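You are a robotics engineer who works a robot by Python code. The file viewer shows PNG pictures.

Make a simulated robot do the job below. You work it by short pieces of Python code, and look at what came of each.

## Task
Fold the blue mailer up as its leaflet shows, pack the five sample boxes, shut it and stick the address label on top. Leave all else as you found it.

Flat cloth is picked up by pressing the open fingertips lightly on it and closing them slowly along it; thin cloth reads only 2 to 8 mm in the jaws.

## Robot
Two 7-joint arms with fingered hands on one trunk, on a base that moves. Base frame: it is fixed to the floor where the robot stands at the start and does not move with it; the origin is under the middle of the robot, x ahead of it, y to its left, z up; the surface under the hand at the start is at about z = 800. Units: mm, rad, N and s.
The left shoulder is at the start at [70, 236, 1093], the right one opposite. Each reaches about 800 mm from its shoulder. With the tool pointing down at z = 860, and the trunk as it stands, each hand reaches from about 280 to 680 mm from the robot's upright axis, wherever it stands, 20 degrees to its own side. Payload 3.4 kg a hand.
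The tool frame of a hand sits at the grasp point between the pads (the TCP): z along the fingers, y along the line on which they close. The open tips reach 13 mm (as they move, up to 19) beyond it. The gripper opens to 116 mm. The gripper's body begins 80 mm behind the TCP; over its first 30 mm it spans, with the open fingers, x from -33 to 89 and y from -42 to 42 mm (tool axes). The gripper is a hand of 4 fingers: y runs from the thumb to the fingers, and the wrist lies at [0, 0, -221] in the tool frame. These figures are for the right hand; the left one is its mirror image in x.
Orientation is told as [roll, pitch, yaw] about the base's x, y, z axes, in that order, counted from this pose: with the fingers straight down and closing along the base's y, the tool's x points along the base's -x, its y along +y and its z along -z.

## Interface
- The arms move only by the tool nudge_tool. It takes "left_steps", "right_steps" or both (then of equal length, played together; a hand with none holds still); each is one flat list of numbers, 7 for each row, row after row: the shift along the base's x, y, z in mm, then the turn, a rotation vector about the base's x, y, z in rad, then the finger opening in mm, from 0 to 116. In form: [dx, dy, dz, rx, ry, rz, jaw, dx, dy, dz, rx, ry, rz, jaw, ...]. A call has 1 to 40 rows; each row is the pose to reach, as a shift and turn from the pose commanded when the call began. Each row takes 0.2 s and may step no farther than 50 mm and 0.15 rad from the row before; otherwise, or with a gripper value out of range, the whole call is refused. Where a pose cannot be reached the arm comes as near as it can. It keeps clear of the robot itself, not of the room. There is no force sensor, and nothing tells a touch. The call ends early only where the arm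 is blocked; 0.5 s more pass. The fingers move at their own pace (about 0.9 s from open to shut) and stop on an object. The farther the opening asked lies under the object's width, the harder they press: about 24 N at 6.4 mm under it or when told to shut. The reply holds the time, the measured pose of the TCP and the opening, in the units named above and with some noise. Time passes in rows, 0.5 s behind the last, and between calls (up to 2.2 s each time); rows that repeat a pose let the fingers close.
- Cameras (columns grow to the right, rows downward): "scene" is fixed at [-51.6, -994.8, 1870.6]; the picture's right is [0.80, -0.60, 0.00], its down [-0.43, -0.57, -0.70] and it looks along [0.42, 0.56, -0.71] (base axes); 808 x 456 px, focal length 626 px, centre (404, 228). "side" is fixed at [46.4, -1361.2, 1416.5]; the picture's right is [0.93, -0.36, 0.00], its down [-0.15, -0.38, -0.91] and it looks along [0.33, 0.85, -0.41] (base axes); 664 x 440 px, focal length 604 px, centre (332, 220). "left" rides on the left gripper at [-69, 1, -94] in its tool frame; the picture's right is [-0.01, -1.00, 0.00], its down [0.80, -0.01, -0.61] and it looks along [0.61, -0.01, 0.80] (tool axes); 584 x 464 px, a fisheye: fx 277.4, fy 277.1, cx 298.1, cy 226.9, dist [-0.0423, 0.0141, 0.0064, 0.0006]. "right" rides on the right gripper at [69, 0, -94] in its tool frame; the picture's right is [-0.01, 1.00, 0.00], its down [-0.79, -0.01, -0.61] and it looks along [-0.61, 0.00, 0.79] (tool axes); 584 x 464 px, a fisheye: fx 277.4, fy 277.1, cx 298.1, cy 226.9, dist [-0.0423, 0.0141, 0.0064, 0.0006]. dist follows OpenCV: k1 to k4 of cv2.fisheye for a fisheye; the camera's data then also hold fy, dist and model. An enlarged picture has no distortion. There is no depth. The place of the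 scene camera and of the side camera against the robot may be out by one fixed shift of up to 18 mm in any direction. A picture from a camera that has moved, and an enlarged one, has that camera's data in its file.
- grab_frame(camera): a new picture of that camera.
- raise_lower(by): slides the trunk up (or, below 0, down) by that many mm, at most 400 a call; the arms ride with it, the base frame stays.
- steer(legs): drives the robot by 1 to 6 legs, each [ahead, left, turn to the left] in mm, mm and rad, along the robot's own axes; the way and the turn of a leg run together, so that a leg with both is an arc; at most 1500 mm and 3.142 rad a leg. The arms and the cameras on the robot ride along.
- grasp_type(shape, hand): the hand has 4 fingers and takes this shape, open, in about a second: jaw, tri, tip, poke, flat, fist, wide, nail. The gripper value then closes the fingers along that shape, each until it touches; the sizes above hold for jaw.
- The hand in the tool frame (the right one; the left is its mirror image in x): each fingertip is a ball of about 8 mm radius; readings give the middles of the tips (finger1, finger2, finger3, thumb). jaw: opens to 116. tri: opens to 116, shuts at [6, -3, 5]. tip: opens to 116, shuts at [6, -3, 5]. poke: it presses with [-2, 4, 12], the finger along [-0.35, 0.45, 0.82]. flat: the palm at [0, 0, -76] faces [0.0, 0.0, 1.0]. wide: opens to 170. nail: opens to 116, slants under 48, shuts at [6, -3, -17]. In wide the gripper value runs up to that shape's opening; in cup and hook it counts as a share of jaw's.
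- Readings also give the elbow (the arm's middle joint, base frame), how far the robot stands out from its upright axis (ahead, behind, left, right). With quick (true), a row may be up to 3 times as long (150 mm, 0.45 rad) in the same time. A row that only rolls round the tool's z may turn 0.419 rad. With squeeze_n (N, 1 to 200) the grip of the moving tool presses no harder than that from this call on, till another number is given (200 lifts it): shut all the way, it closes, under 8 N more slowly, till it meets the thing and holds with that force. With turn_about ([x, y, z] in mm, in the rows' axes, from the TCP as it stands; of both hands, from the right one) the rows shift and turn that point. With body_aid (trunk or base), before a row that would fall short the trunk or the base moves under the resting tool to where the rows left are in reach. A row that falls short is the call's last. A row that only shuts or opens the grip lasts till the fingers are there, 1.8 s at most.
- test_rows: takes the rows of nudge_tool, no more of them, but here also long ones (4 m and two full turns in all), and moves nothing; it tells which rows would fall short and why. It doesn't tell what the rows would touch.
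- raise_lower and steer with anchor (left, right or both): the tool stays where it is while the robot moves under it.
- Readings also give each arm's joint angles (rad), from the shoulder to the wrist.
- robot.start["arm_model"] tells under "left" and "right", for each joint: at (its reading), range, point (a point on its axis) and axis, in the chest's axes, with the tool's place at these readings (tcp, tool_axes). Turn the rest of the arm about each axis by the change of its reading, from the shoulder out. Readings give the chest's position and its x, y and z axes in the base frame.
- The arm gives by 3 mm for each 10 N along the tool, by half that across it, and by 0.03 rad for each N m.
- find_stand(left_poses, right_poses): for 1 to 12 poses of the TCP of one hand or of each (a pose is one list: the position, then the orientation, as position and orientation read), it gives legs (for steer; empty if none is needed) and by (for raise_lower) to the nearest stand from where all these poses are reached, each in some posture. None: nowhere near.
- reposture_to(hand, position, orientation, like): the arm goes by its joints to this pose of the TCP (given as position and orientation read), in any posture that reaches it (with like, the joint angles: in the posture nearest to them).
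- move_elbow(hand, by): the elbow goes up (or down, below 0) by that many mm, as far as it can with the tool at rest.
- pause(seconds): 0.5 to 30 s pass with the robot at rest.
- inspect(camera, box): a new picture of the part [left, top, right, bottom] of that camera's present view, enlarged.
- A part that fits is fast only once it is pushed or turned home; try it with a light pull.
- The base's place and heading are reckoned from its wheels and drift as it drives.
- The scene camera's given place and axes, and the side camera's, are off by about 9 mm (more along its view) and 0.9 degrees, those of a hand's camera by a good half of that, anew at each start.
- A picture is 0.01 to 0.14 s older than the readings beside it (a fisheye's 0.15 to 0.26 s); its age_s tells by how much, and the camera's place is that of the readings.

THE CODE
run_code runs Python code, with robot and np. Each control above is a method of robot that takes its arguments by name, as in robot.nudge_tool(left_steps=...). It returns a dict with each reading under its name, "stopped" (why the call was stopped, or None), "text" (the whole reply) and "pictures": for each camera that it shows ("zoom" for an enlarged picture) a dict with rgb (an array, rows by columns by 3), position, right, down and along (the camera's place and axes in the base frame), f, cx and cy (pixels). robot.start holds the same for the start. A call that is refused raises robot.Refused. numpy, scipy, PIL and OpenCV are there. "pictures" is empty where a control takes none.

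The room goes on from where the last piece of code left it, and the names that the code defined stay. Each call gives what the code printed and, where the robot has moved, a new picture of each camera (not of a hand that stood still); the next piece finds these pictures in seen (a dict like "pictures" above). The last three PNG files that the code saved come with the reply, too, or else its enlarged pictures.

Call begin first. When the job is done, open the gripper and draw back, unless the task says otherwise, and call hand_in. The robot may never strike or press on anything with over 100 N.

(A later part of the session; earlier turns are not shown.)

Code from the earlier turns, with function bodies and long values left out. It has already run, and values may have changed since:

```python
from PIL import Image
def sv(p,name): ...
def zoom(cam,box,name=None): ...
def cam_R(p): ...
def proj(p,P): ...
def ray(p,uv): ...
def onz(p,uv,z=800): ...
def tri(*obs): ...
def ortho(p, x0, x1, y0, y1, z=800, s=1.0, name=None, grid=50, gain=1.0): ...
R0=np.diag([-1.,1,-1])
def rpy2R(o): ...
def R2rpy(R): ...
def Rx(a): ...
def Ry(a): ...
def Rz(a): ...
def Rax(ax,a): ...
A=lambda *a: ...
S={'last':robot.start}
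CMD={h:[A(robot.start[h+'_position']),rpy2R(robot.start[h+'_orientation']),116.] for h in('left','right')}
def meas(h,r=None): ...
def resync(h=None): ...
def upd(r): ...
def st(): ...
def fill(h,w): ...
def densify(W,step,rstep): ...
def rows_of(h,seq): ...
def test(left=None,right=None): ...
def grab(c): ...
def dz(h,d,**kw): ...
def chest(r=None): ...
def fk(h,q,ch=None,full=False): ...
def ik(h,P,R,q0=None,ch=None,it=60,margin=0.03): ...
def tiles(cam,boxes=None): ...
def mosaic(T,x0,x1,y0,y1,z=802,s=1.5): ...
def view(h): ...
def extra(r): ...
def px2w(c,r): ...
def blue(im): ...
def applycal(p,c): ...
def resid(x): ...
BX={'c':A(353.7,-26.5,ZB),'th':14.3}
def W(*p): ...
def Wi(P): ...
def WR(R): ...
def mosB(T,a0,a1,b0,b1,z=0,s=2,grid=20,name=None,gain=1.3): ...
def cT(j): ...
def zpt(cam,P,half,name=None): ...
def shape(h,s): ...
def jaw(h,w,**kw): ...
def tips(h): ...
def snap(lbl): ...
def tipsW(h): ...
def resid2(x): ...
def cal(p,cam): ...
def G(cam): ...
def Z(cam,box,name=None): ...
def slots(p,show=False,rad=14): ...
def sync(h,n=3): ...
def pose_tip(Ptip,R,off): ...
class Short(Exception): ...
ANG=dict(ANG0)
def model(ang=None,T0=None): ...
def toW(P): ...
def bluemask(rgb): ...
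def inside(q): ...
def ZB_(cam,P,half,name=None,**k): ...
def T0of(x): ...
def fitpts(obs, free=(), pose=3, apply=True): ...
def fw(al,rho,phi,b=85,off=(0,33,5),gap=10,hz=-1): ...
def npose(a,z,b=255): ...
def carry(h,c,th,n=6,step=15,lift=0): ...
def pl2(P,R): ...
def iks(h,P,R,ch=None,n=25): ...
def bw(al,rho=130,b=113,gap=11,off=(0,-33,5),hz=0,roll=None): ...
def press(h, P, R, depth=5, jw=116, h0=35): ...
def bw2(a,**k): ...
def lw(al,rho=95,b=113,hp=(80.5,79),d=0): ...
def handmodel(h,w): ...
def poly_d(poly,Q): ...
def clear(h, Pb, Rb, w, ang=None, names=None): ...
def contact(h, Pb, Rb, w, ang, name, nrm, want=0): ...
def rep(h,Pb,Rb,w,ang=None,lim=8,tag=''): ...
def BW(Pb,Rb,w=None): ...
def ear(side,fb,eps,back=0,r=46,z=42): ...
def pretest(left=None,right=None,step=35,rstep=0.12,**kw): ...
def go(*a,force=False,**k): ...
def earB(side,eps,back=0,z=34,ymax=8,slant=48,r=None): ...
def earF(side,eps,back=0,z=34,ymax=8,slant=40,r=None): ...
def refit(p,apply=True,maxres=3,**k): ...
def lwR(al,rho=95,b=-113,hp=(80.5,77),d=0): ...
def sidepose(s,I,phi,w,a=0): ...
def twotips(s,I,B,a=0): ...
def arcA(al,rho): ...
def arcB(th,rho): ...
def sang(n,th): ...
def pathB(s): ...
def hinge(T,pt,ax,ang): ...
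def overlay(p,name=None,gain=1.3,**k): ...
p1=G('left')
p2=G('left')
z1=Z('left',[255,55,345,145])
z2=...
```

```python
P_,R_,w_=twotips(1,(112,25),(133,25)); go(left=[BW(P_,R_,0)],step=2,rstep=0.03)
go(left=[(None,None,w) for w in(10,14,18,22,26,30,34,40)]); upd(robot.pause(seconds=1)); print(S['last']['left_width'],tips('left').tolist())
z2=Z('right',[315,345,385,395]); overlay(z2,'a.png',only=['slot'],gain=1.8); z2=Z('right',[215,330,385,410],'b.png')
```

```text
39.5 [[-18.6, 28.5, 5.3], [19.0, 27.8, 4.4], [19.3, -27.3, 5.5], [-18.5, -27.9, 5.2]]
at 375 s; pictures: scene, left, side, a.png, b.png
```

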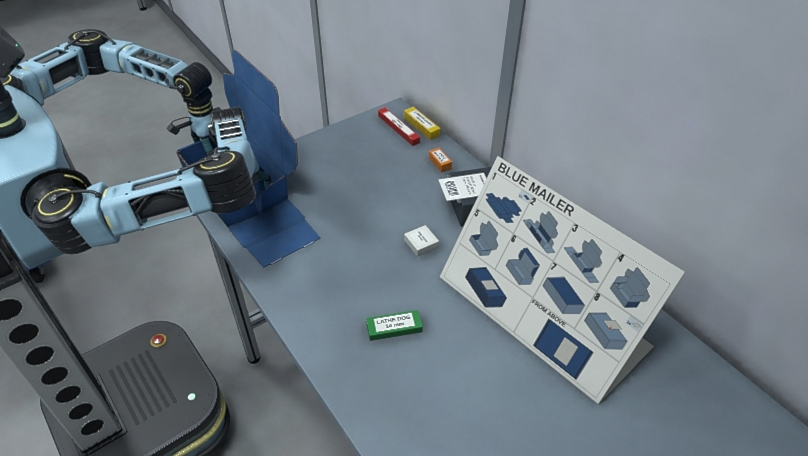

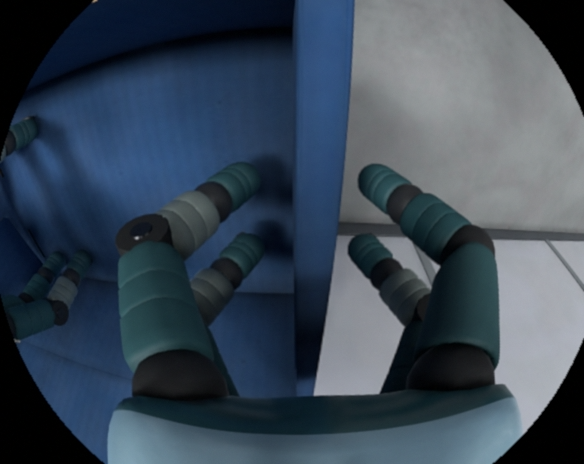

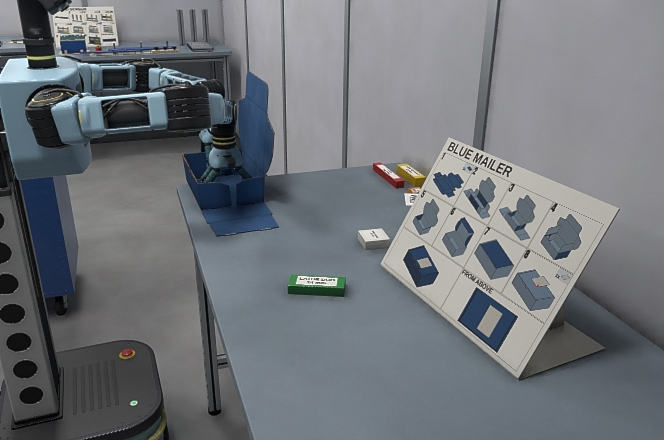

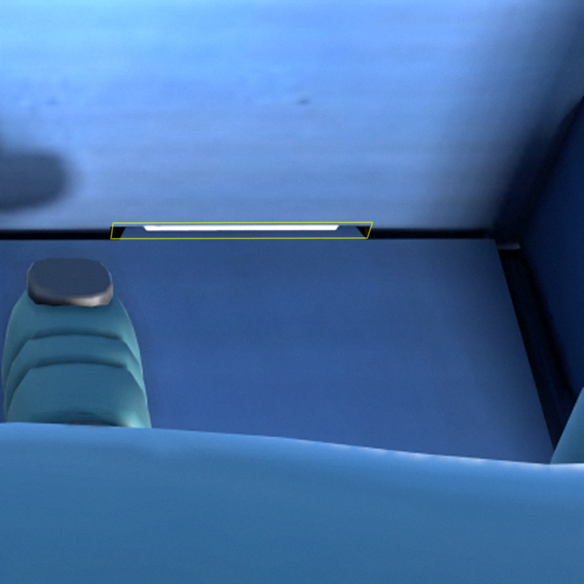

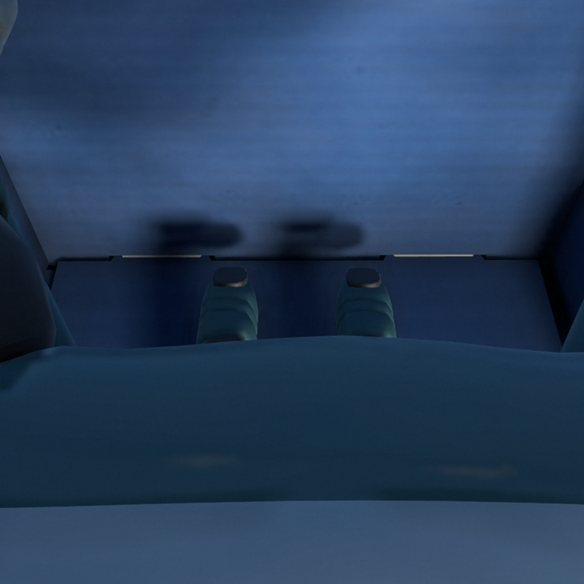

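```python
ANG.update(sang('L',270))
go(left=[(W(0,123,135),None,50)],right=[(W(0,-65,135),)],step=25)
go(right=[(W(0,-260,150),WR(Rx(30)@Rz(20)@R0),90)])
go(left=[(W(-86,60,140),WR(Rz(90)@R0),50)]); sync('left',2); pl=G('left'); refit(pl)
z1=Z('left',[200,0,500,300]); overlay(z1,'a.png',s=1.4)
```

```text
slots found 0
at 386 s; pictures: scene, right, left, side, a.png
```

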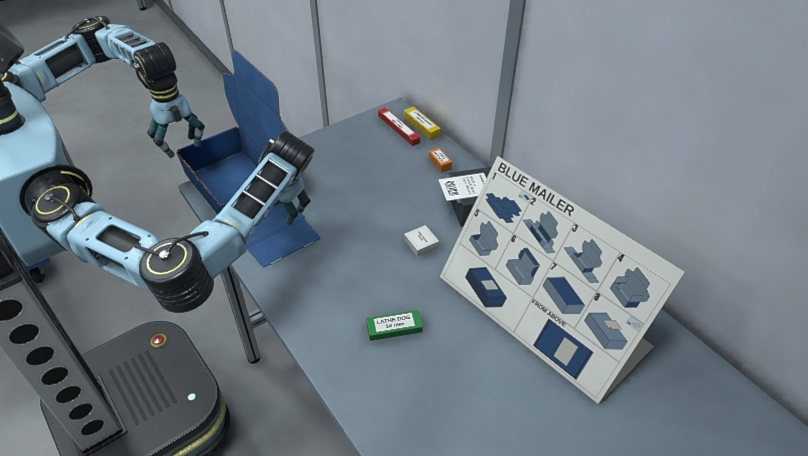

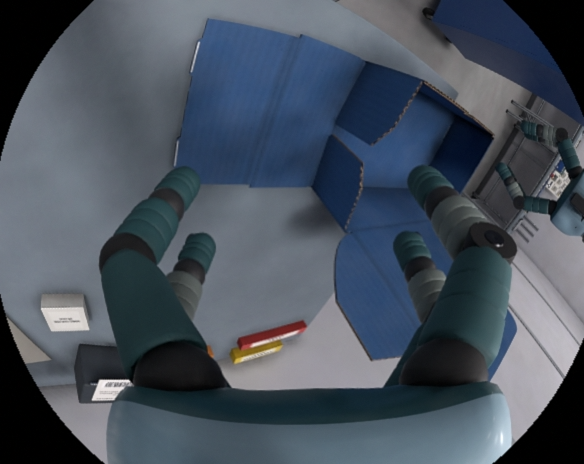

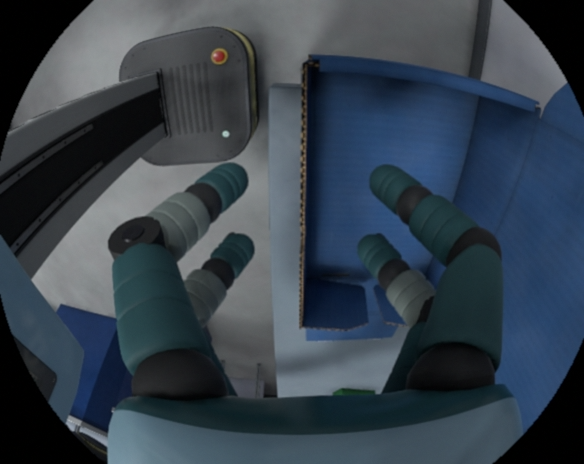

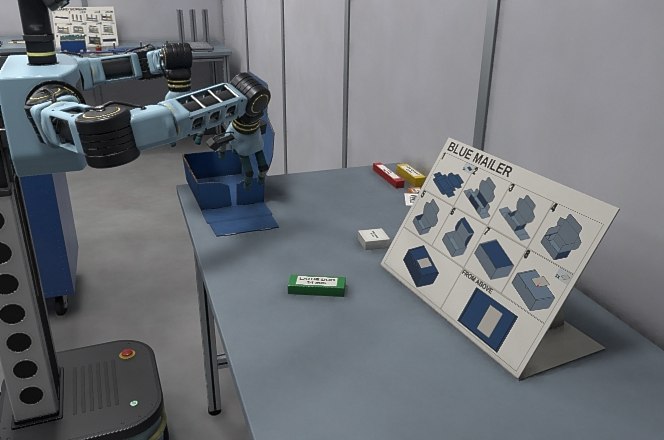

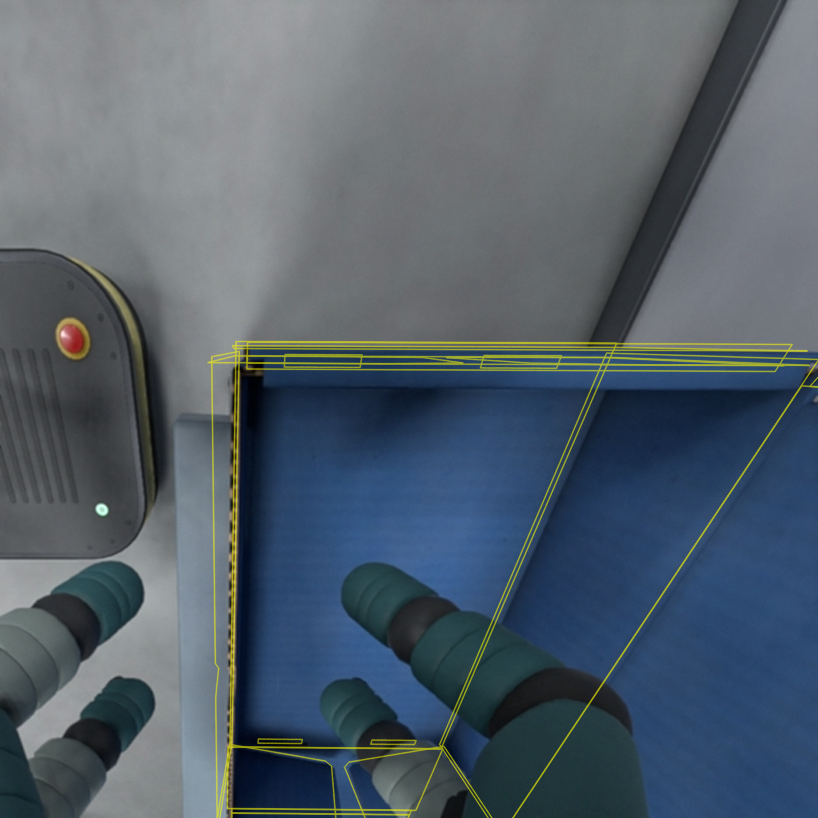

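```python
ANG.update(F=87.5,Bk=88); BX['c']=W(0,-2,0)
go(left=[(W(-83.5,45,110),WR(Rz(90)@R0),40),(W(-83.5,45,52),)],step=20); jaw('left',0,squeeze_n=18); dz('left',(0,0,1))
carry('left',(345,150),0,n=3); Ppin=Wi(CMD['left'][0]); Rpin=Rz(-BX['th'])@CMD['left'][1]
def rolled(ang):
    R=Rx(-ang); piv=A(0,127.5,-3); return BW(piv+R@(Ppin-piv),R@Rpin)
def sideB(s,B,phi,w,a=0):
    ph=np.radians(phi); return sidepose(s,A(B)-(w+16)*A(np.cos(ph),-np.sin(ph)),phi,w,a)
go(right=[BW(*sideB(-1,(420,75),45,90))]); sync('right',2)
go(left=[rolled(a) for a in(2,4,6,8)],step=5); st()
T0=np.eye(4); T0[:3,:3]=Rx(-8); T0[:3,3]=A(0,127.5,-3)-Rx(-8)@A(0,127.5,-3)
overlay(G('right'),'a.png',T0=T0); ZB_('side',W(0,-100,60),70,'b.png',T0=T0)
```

```text
left [260.9 203.2 865.3] rpy [-0.2  7.6 89.6] w 0.0 err [-0.6 -0.4 -0.6] [ 0.4 -0.2 -0.4] q [ 1.4   0.44 -1.45  1.94 -1.7   1.54  1.49] elb [ 205.  534. 1059.]
right [ 344.5 -236.8  918.8] rpy [45.1 -0.2  0. ] w 89.6 err [0.  0.2 0.1] [0. 0. 0.] q [ 1.61  1.27 -1.72  0.99 -0.74  1.7   1.31] elb [  58. -281. 1104.]
t 395.9 base [-120.7, 206.7, -0.004] chest z 1100.8 stopped None
at 396 s; pictures: scene, right, left, side, a.png, b.png
```

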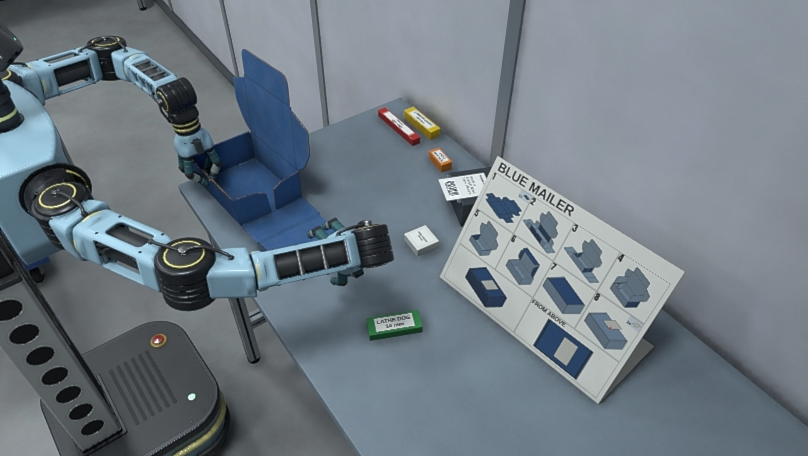

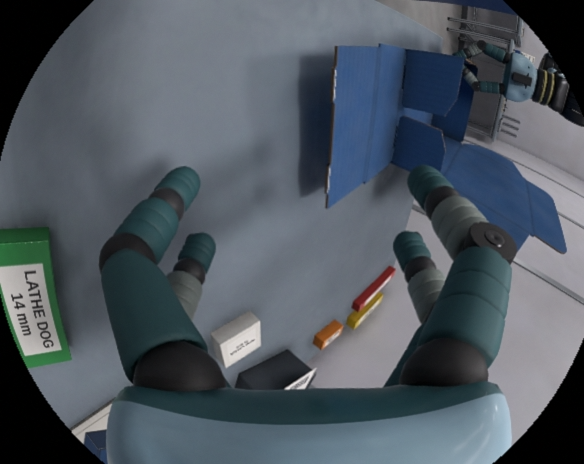

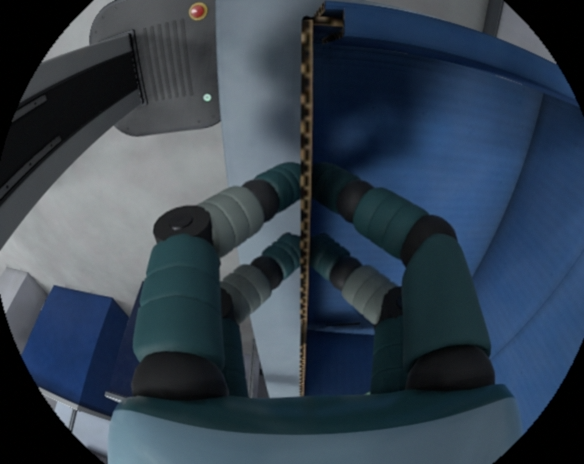

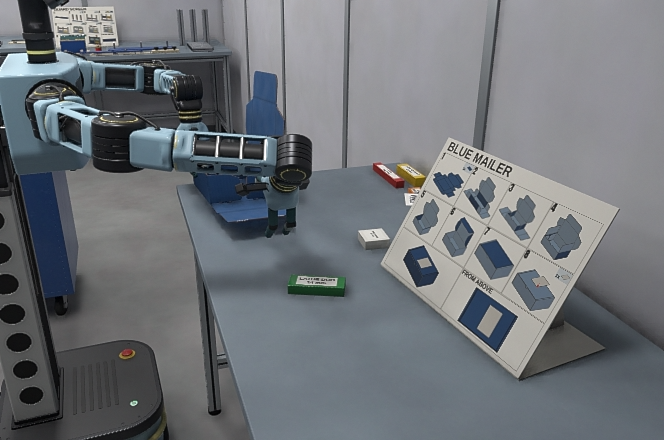

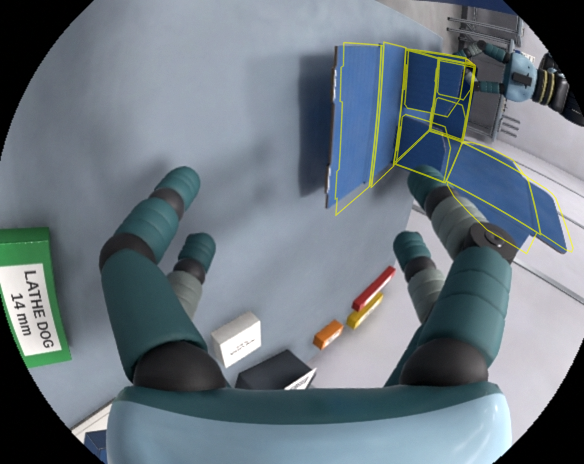

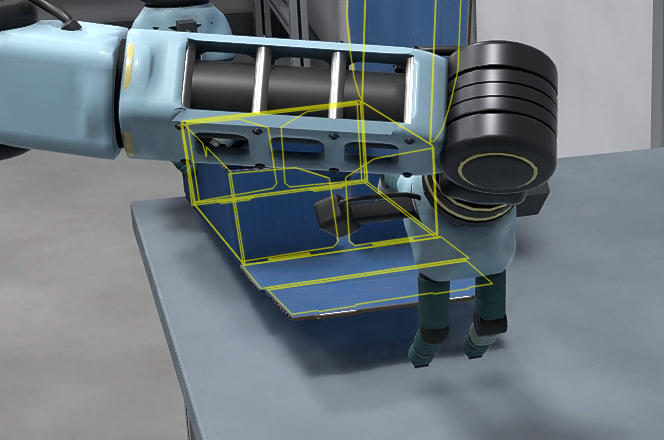

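```python
go(right=[BW(*sideB(-1,(330,40),48,90)),BW(*sideB(-1,(312,17),50,90)),BW(*sideB(-1,(272,17),50,90))],step=14)
go(right=[BW(*sideB(-1,(272,26),50,90))],step=5)
go(left=[rolled(a) for a in(6,4,2,0)]+[BW(Ppin-A(0,0,1.5),Rpin)],step=5)
p1=G('right')
pA1=[sideB(-1,arcA(al,np.interp(al,[14,40,90],[148,140,136])),np.interp(al,[14,90],[50,32]),90) for al in range(16,89,6)]
for p,al in list(zip(pA1,range(16,89,6)))[::4]: rep('right',*p,{'sR':al},tag=str(al))
go(right=[BW(*p) for p in pA1[:5]],step=14); p2=G('right'); st()
Image.fromarray(np.hstack([overlay(p1,ang={'sR':14}),overlay(p2,ang={'sR':37,'bR':4,'iR':4})])).save('a.png')
```

```text
16 [   0. -239.   73.] {'iR': (-4.9, 'dist', [-19.0, -290.0])}
40 [   0. -204.  121.] {'iR': (-0.9, 'dist', [-19.0, -284.0])}
64 [   0. -156.  155.] {'iR': (0.0, 'tip', [-19.0, -264.0])}
88 [  0. -98. 167.] {'iR': (0.0, 'tip', [-19.0, -262.0])}
left [261.  196.8 852.9] rpy [-0.2 -0.1 89.7] w 0.0 err [-0.5  1.8 -0.6] [ 0.1 -0.2 -0.3] q [ 1.42  0.3  -1.51  1.84 -1.71  1.62  1.52] elb [ 216.  497. 1062.]
right [344.7 -54.4 923.6] rpy [43.8  0.2  0. ] w 89.3 err [-0.3 -0.1  0.4] [-0.1  0.2  0. ] q [ 1.6   1.3  -1.65  1.66 -0.83  1.29  1.8 ] elb [  48. -284. 1100.]
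t 403.3 base [-120.7, 206.7, -0.004] chest z 1101.1 stopped None
at 403 s; pictures: scene, right, left, side, a.png
```

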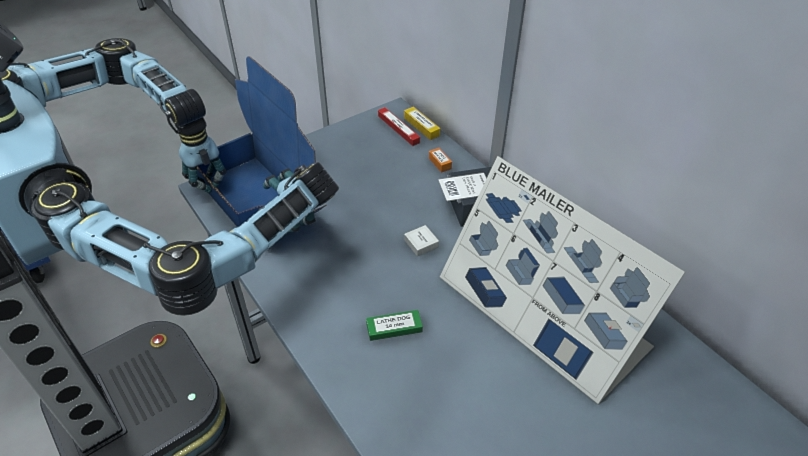

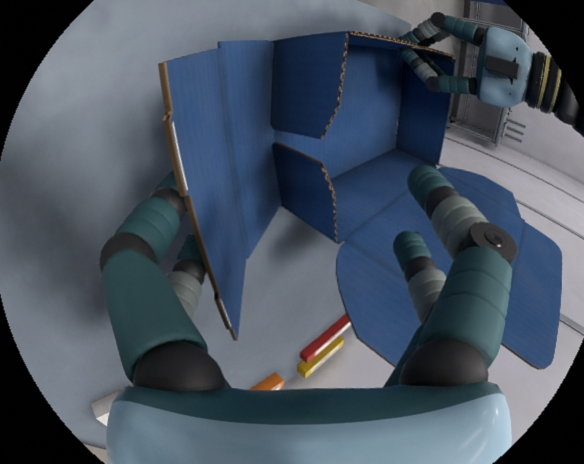

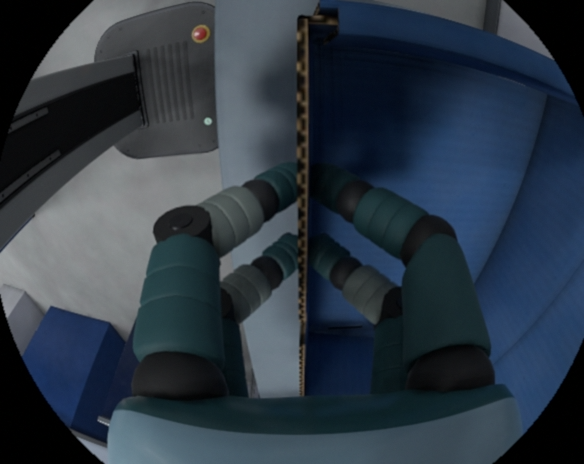

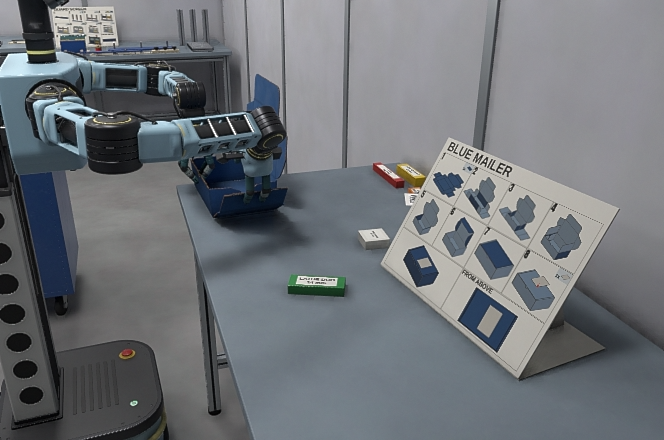

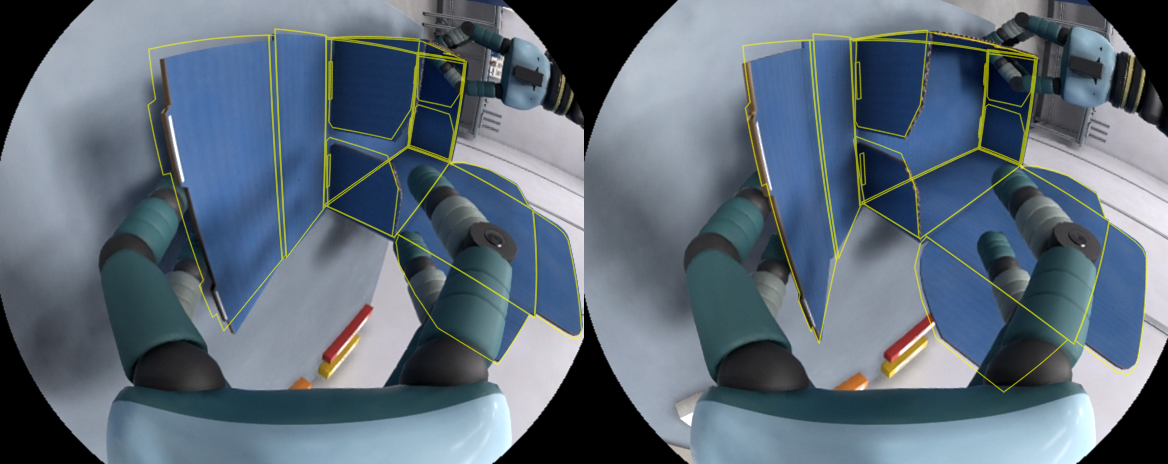

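```python
BX['c']=W(4,0,0)
pA1=[sideB(-1,arcA(al,np.interp(al,[14,40,90],[148,140,132])),np.interp(al,[14,90],[50,32]),90) for al in range(46,89,6)]
go(right=[BW(*p) for p in pA1],step=14); p1=G('right')
go(right=[BW(*p) for p in pA1[::-1][1:]]+[BW(*sideB(-1,arcA(40,140),44,90))],step=16); p2=G('right')
Image.fromarray(np.hstack([overlay(p1,ang={'sR':77,'bR':12,'iR':12}),overlay(p2,ang={'sR':48,'bR':2,'iR':2})])).save('a.png')
```

```text
at 409 s; pictures: scene, right, side, a.png
```

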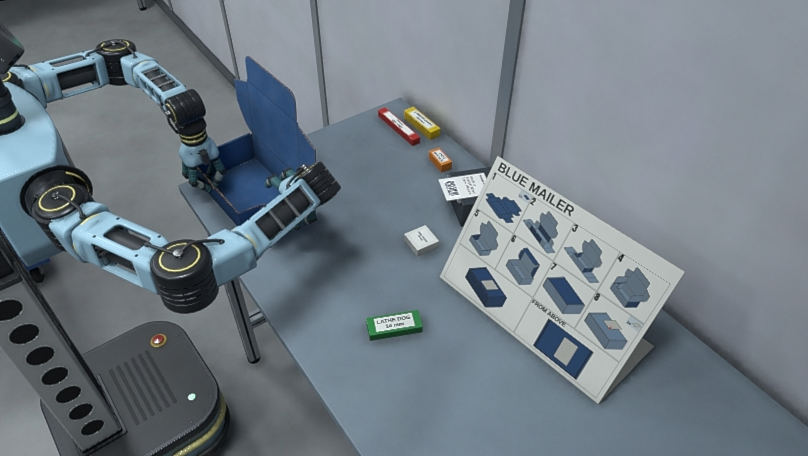

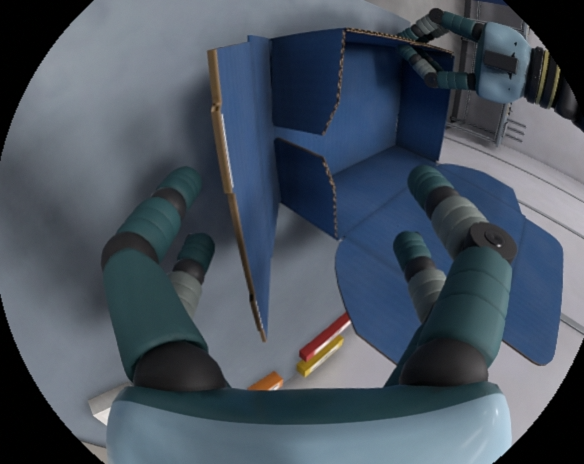

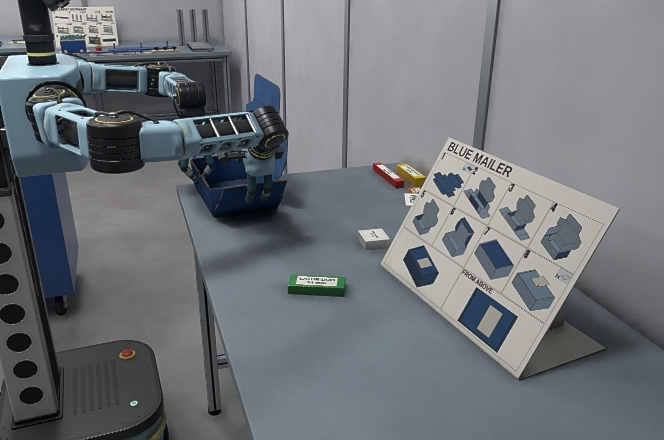

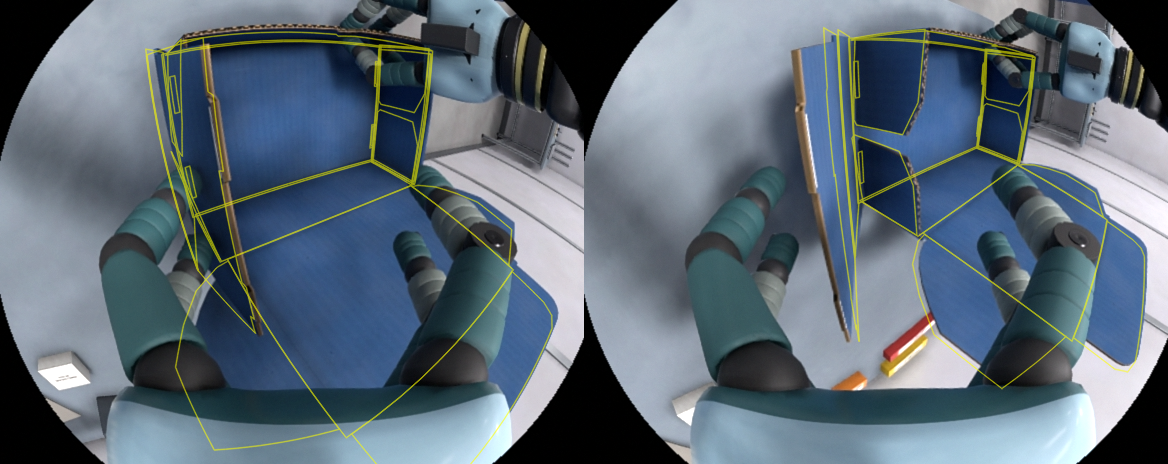

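```python
ANG.update(sR=45,bR=1,iR=1)
go(right=[BW(*sidepose(-1,(200,175),44,90)),BW(*sidepose(-1,(295,170),40,70))])
jaw('left',50); go(left=[(W(-83,45,135),)]); go(left=[(W(0,65,135),WR(Rz(90)@R0),96)]); sync('left',2); pl=G('left'); refit(pl); overlay(pl,'a.png',s=1.4)
overlay(G('right'),'b.png')
```

```text
slots found 1 [[-0.44188749  0.98256625]]
at 416 s; pictures: scene, right, left, side, a.png, b.png
```

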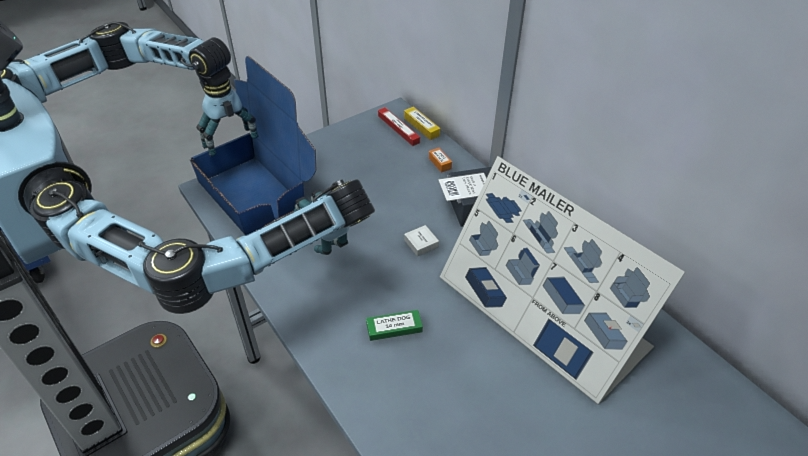

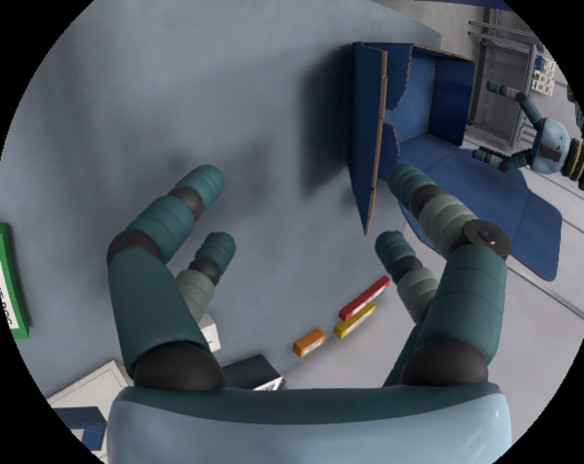

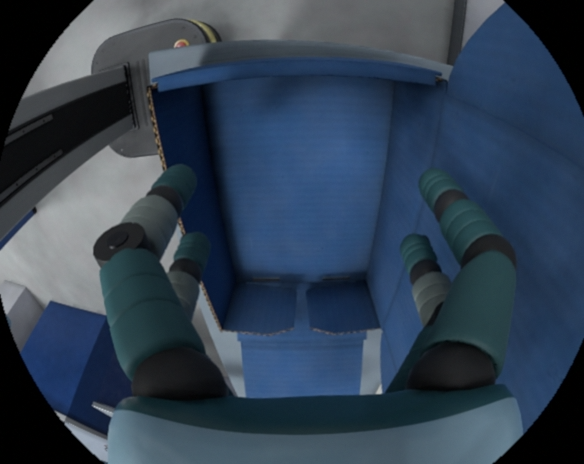

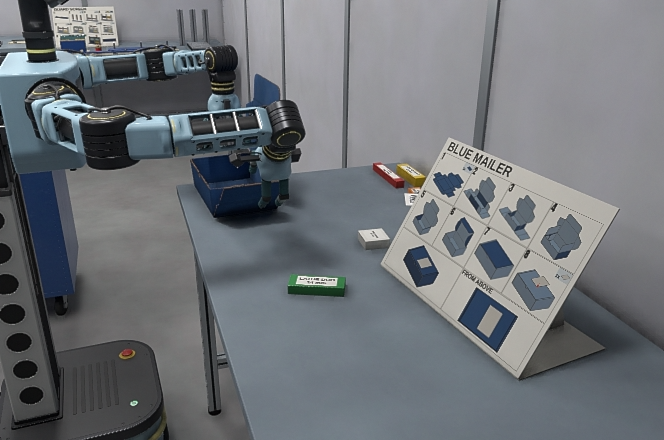

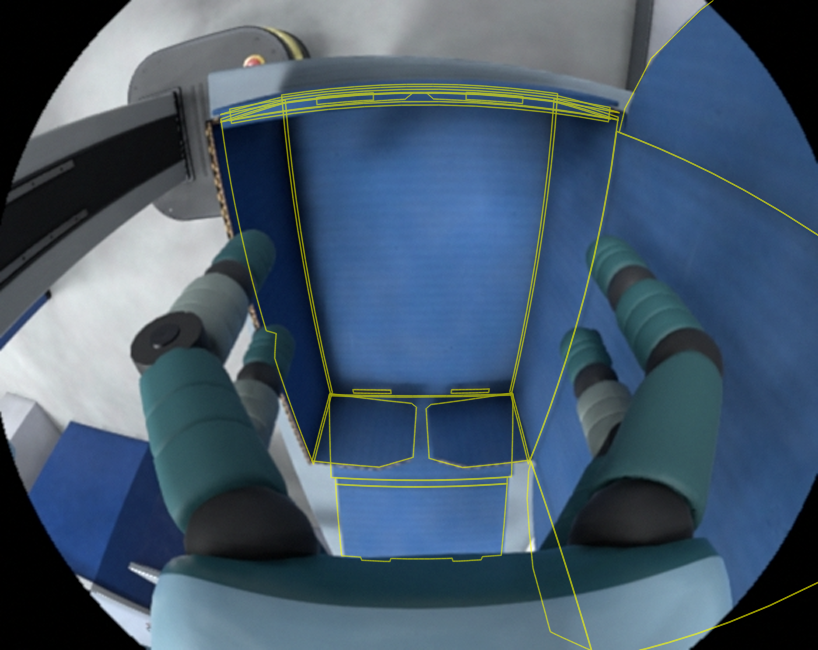

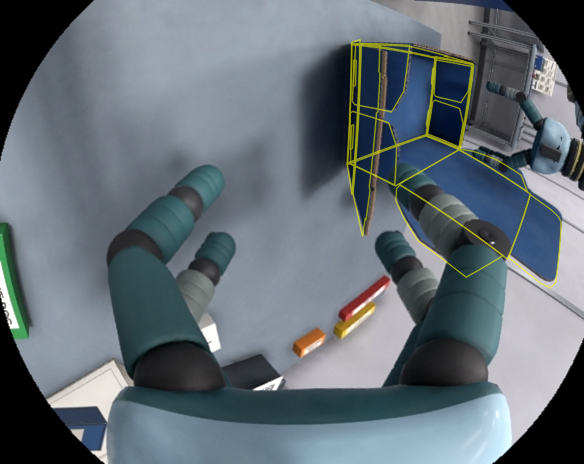

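```python
ANG.update(F=86)
press('left',(0,65,0),Rz(90)@R0,7,jw=96); refit(G('left')); sync('right',2)
pA2=[sidepose(-1,arcA(al,np.interp(al,[44,90],[148,138])),np.interp(al,[44,90],[40,22]),np.interp(al,[44,70,90],[70,90,116])) for al in range(44,91,4)]
pB=pathB(-1)
go(right=[BW(*sidepose(-1,(268,86),40,70))],step=20)
go(right=[BW(*p) for p in pA2+pB[:4]],step=12); st()
Image.fromarray(np.hstack([overlay(G('right'),ang=sang('R',130)),overlay(G('left'),ang=sang('R',130))])).save('a.png')
```

```text
left pressed by 5.6
slots found 0 
left [350.4 214.4 813.8] rpy [-0.1 -0.2 89.7] w 96.2 err [ 1.4 -0.6  7. ] [ 0.2 -0.1 -0.3] q [ 1.37  0.27 -1.54  1.48 -1.77  1.52  1.2 ] elb [ 215.  489. 1058.]
right [ 3.505e+02 -5.000e-01  9.102e+02] rpy [29.5  0.1  0. ] w 102.7 err [ 1.5 -1.6  0.9] [ 0.   0.1 -0. ] q [ 1.6   1.14 -1.62  1.78 -1.13  1.25  2.13] elb [  85. -267. 1111.]
t 426.2 base [-120.7, 206.7, -0.004] chest z 1109.3 stopped None
at 426 s; pictures: scene, right, left, side, a.png
```

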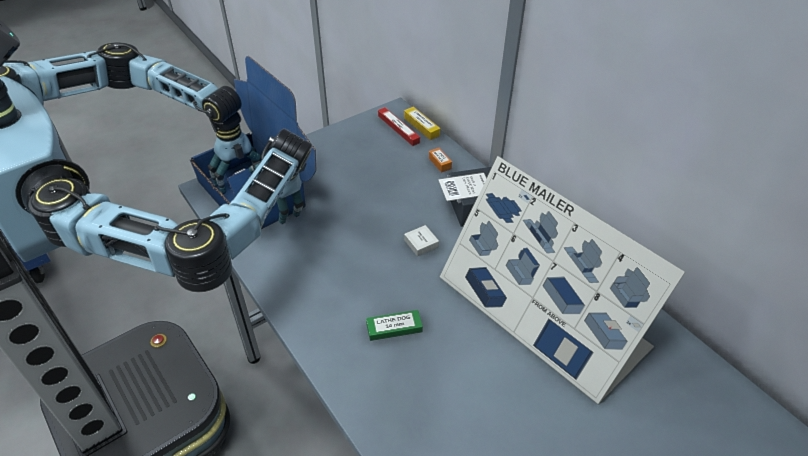

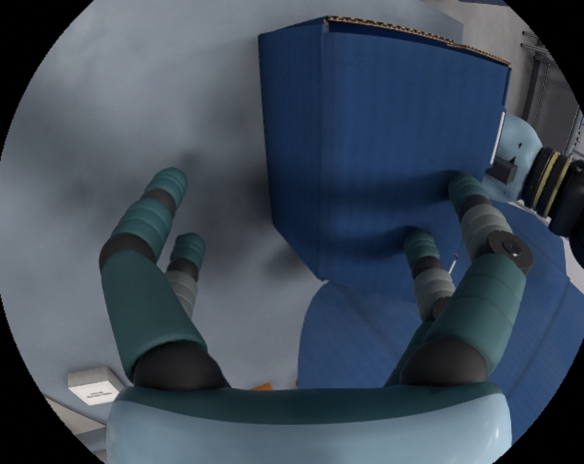

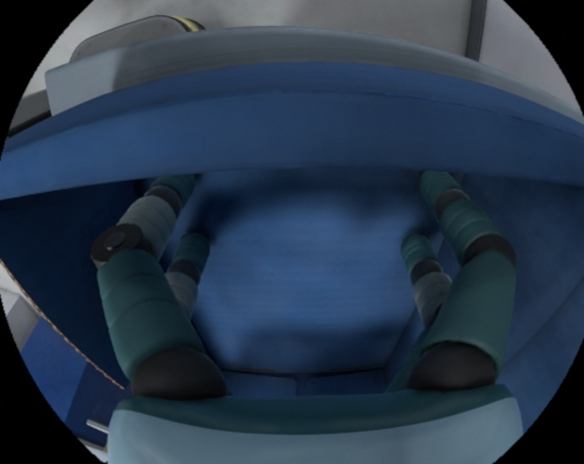

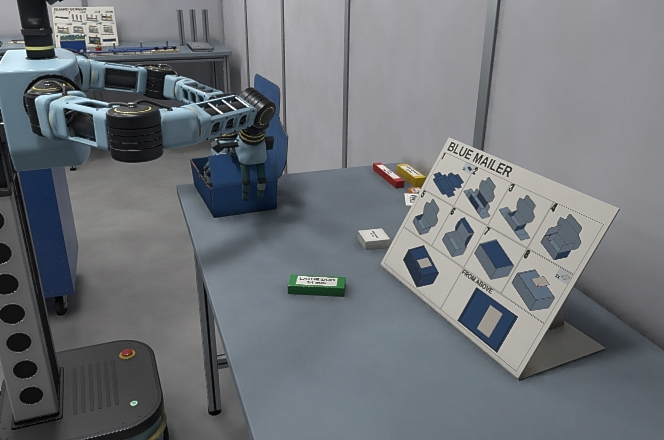

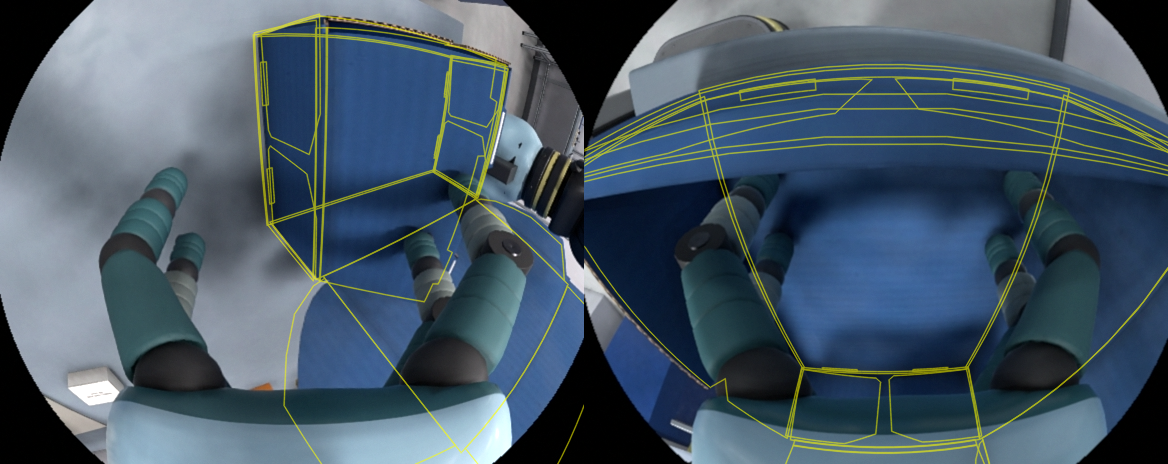

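```python
print(tips('right'))
z1=Z('right',[230,0,400,130]); overlay(z1,'a.png',ang=sang('R',135),s=1.3)
ZB_('side',W(0,-120,50),40,'b.png',ang=sang('R',135),only=['sR','iR','F','base'])
```

```text
[[ 19.   74.9  -1.9]
 [-19.3  58.8   5.1]
 [-18.8 -60.2   3.8]
 [ 18.  -60.3   4. ]]
at 426 s; pictures: a.png, b.png
```

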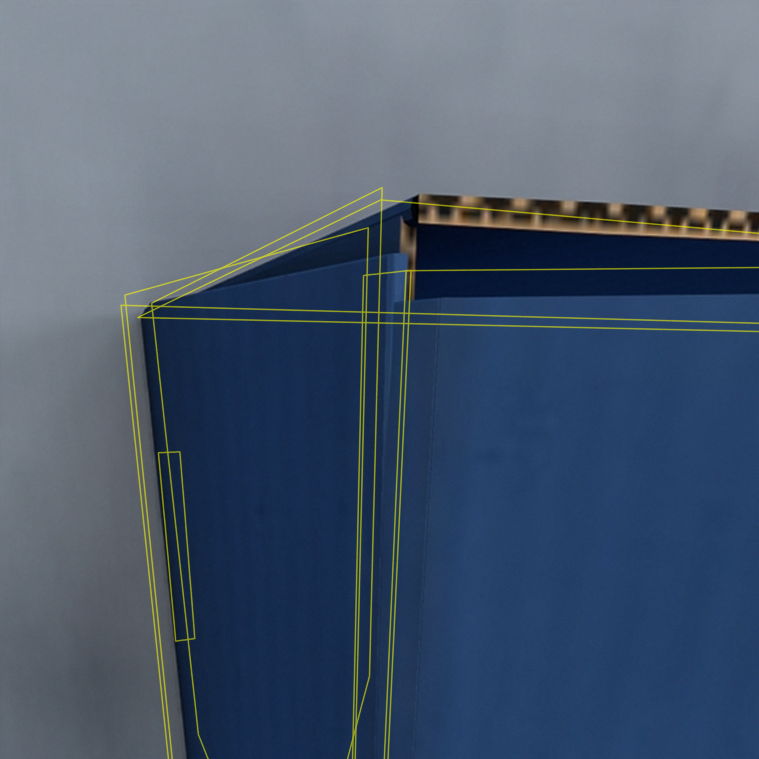

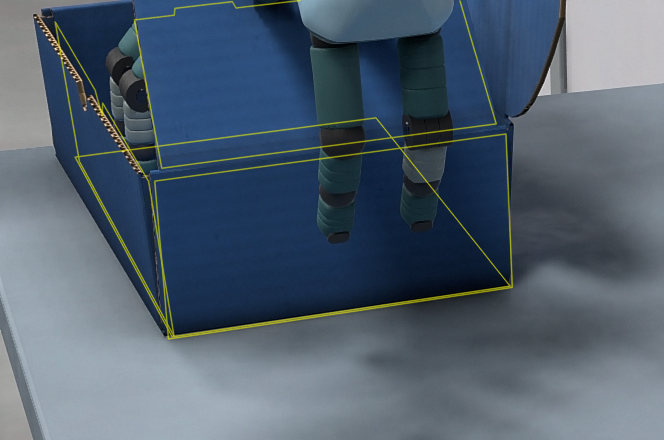

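```python
BX['c']=W(2,5,0)
go(right=[BW(*p) for p in pB[3:12]],step=8,squeeze_n=25); st(); print(tips('right'))
Image.fromarray(np.hstack([overlay(G('right'),ang=sang('R',210)),overlay(G('left'),ang=sang('R',210))])).save('a.png')
```

```text
left [349.3 214.5 814.7] rpy [ 0.1  0.1 89.8] w 94.8 err [ 0.3 -0.5  7.9] [-0.1  0.1 -0.2] q [ 1.37  0.27 -1.54  1.48 -1.76  1.52  1.2 ] elb [ 216.  489. 1053.]
right [350.4  49.6 862. ] rpy [ 8.   0.  -0.1] w 43.9 err [-0.6 -3.6  0.5] [-0.1  0.  -0.1] q [ 1.65  0.83 -1.76  1.8  -1.46  1.32  2.52] elb [ 153. -210. 1122.]
t 429.7 base [-120.6, 206.7, -0.004] chest z 1109.4 stopped None
[[ 19.3  22.    2.3]
 [-19.   23.6   3.4]
 [-18.9 -29.8   3.7]
 [ 18.3 -31.    3.4]]
at 430 s; pictures: scene, right, side, a.png
```

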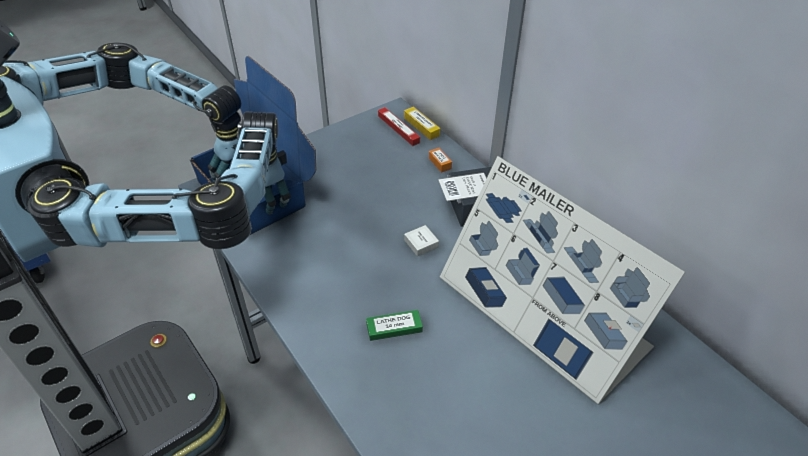

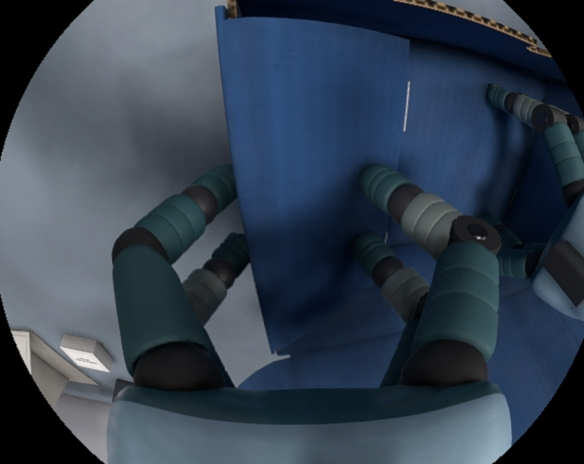

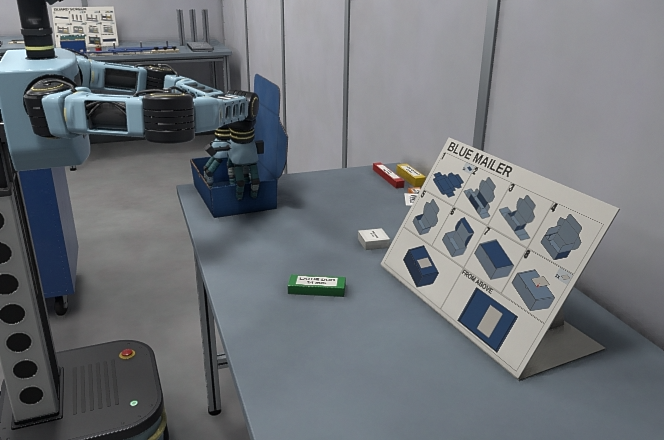

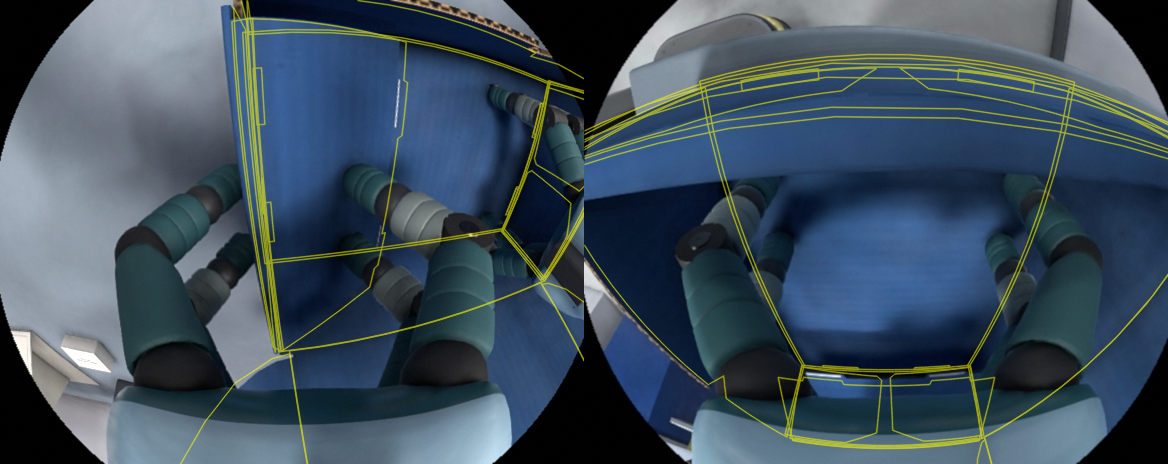

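```python
go(right=[BW(*p) for p in pB[12:]],step=6); print(tips('right').tolist(),np.round(meas('right')[0]-CMD['right'][0],1)); p1=G('right')
go(right=[BW(*twotips(-1,(I,z),(136.5,z))) for I,z in[(95,29),(100,27),(105,25),(110,24)]],step=3); jaw('right',0); print(tips('right').tolist()); st(); p2=G('right')
Image.fromarray(np.hstack([p1['rgb'],overlay(p2,only=['slot'])])).save('a.png'); z2=Z('left',[215,330,385,410]); overlay(z2,'b.png',only=['zz'],gain=1.8)
z1=Z('right',[255,55,345,145]); overlay(z1,'c.png',only=['slot'],gain=1.8)
```

```text
[[18.8, 15.3, 2.7], [-19.7, 16.3, 1.8], [-18.8, -20.7, 2.9], [19.1, -21.0, 2.8]] [ 1.  -2.5  4.5]
[[19.7, 7.0, 0.2], [-18.9, 8.2, -0.6], [-19.4, -10.6, 0.9], [19.7, -12.7, 0.2]]
left [349.1 215.  815. ] rpy [ 0.1  0.3 89.8] w 97.3 err [0.1 0.  8.2] [-0.3  0.1 -0.2] q [ 1.37  0.27 -1.54  1.48 -1.76  1.52  1.21] elb [ 214.  492. 1055.]
right [350.   33.3 833.6] rpy [-0.2 -0.2 -0.1] w 21.2 err [-1.   1.5  3. ] [-0.2 -0.2 -0.1] q [ 1.64  0.78 -1.82  1.78 -1.57  1.37  2.57] elb [ 162. -197. 1115.]
t 435.3 base [-120.6, 206.7, -0.004] chest z 1109.1 stopped None
at 435 s; pictures: scene, right, side, a.png, b.png, c.png
```

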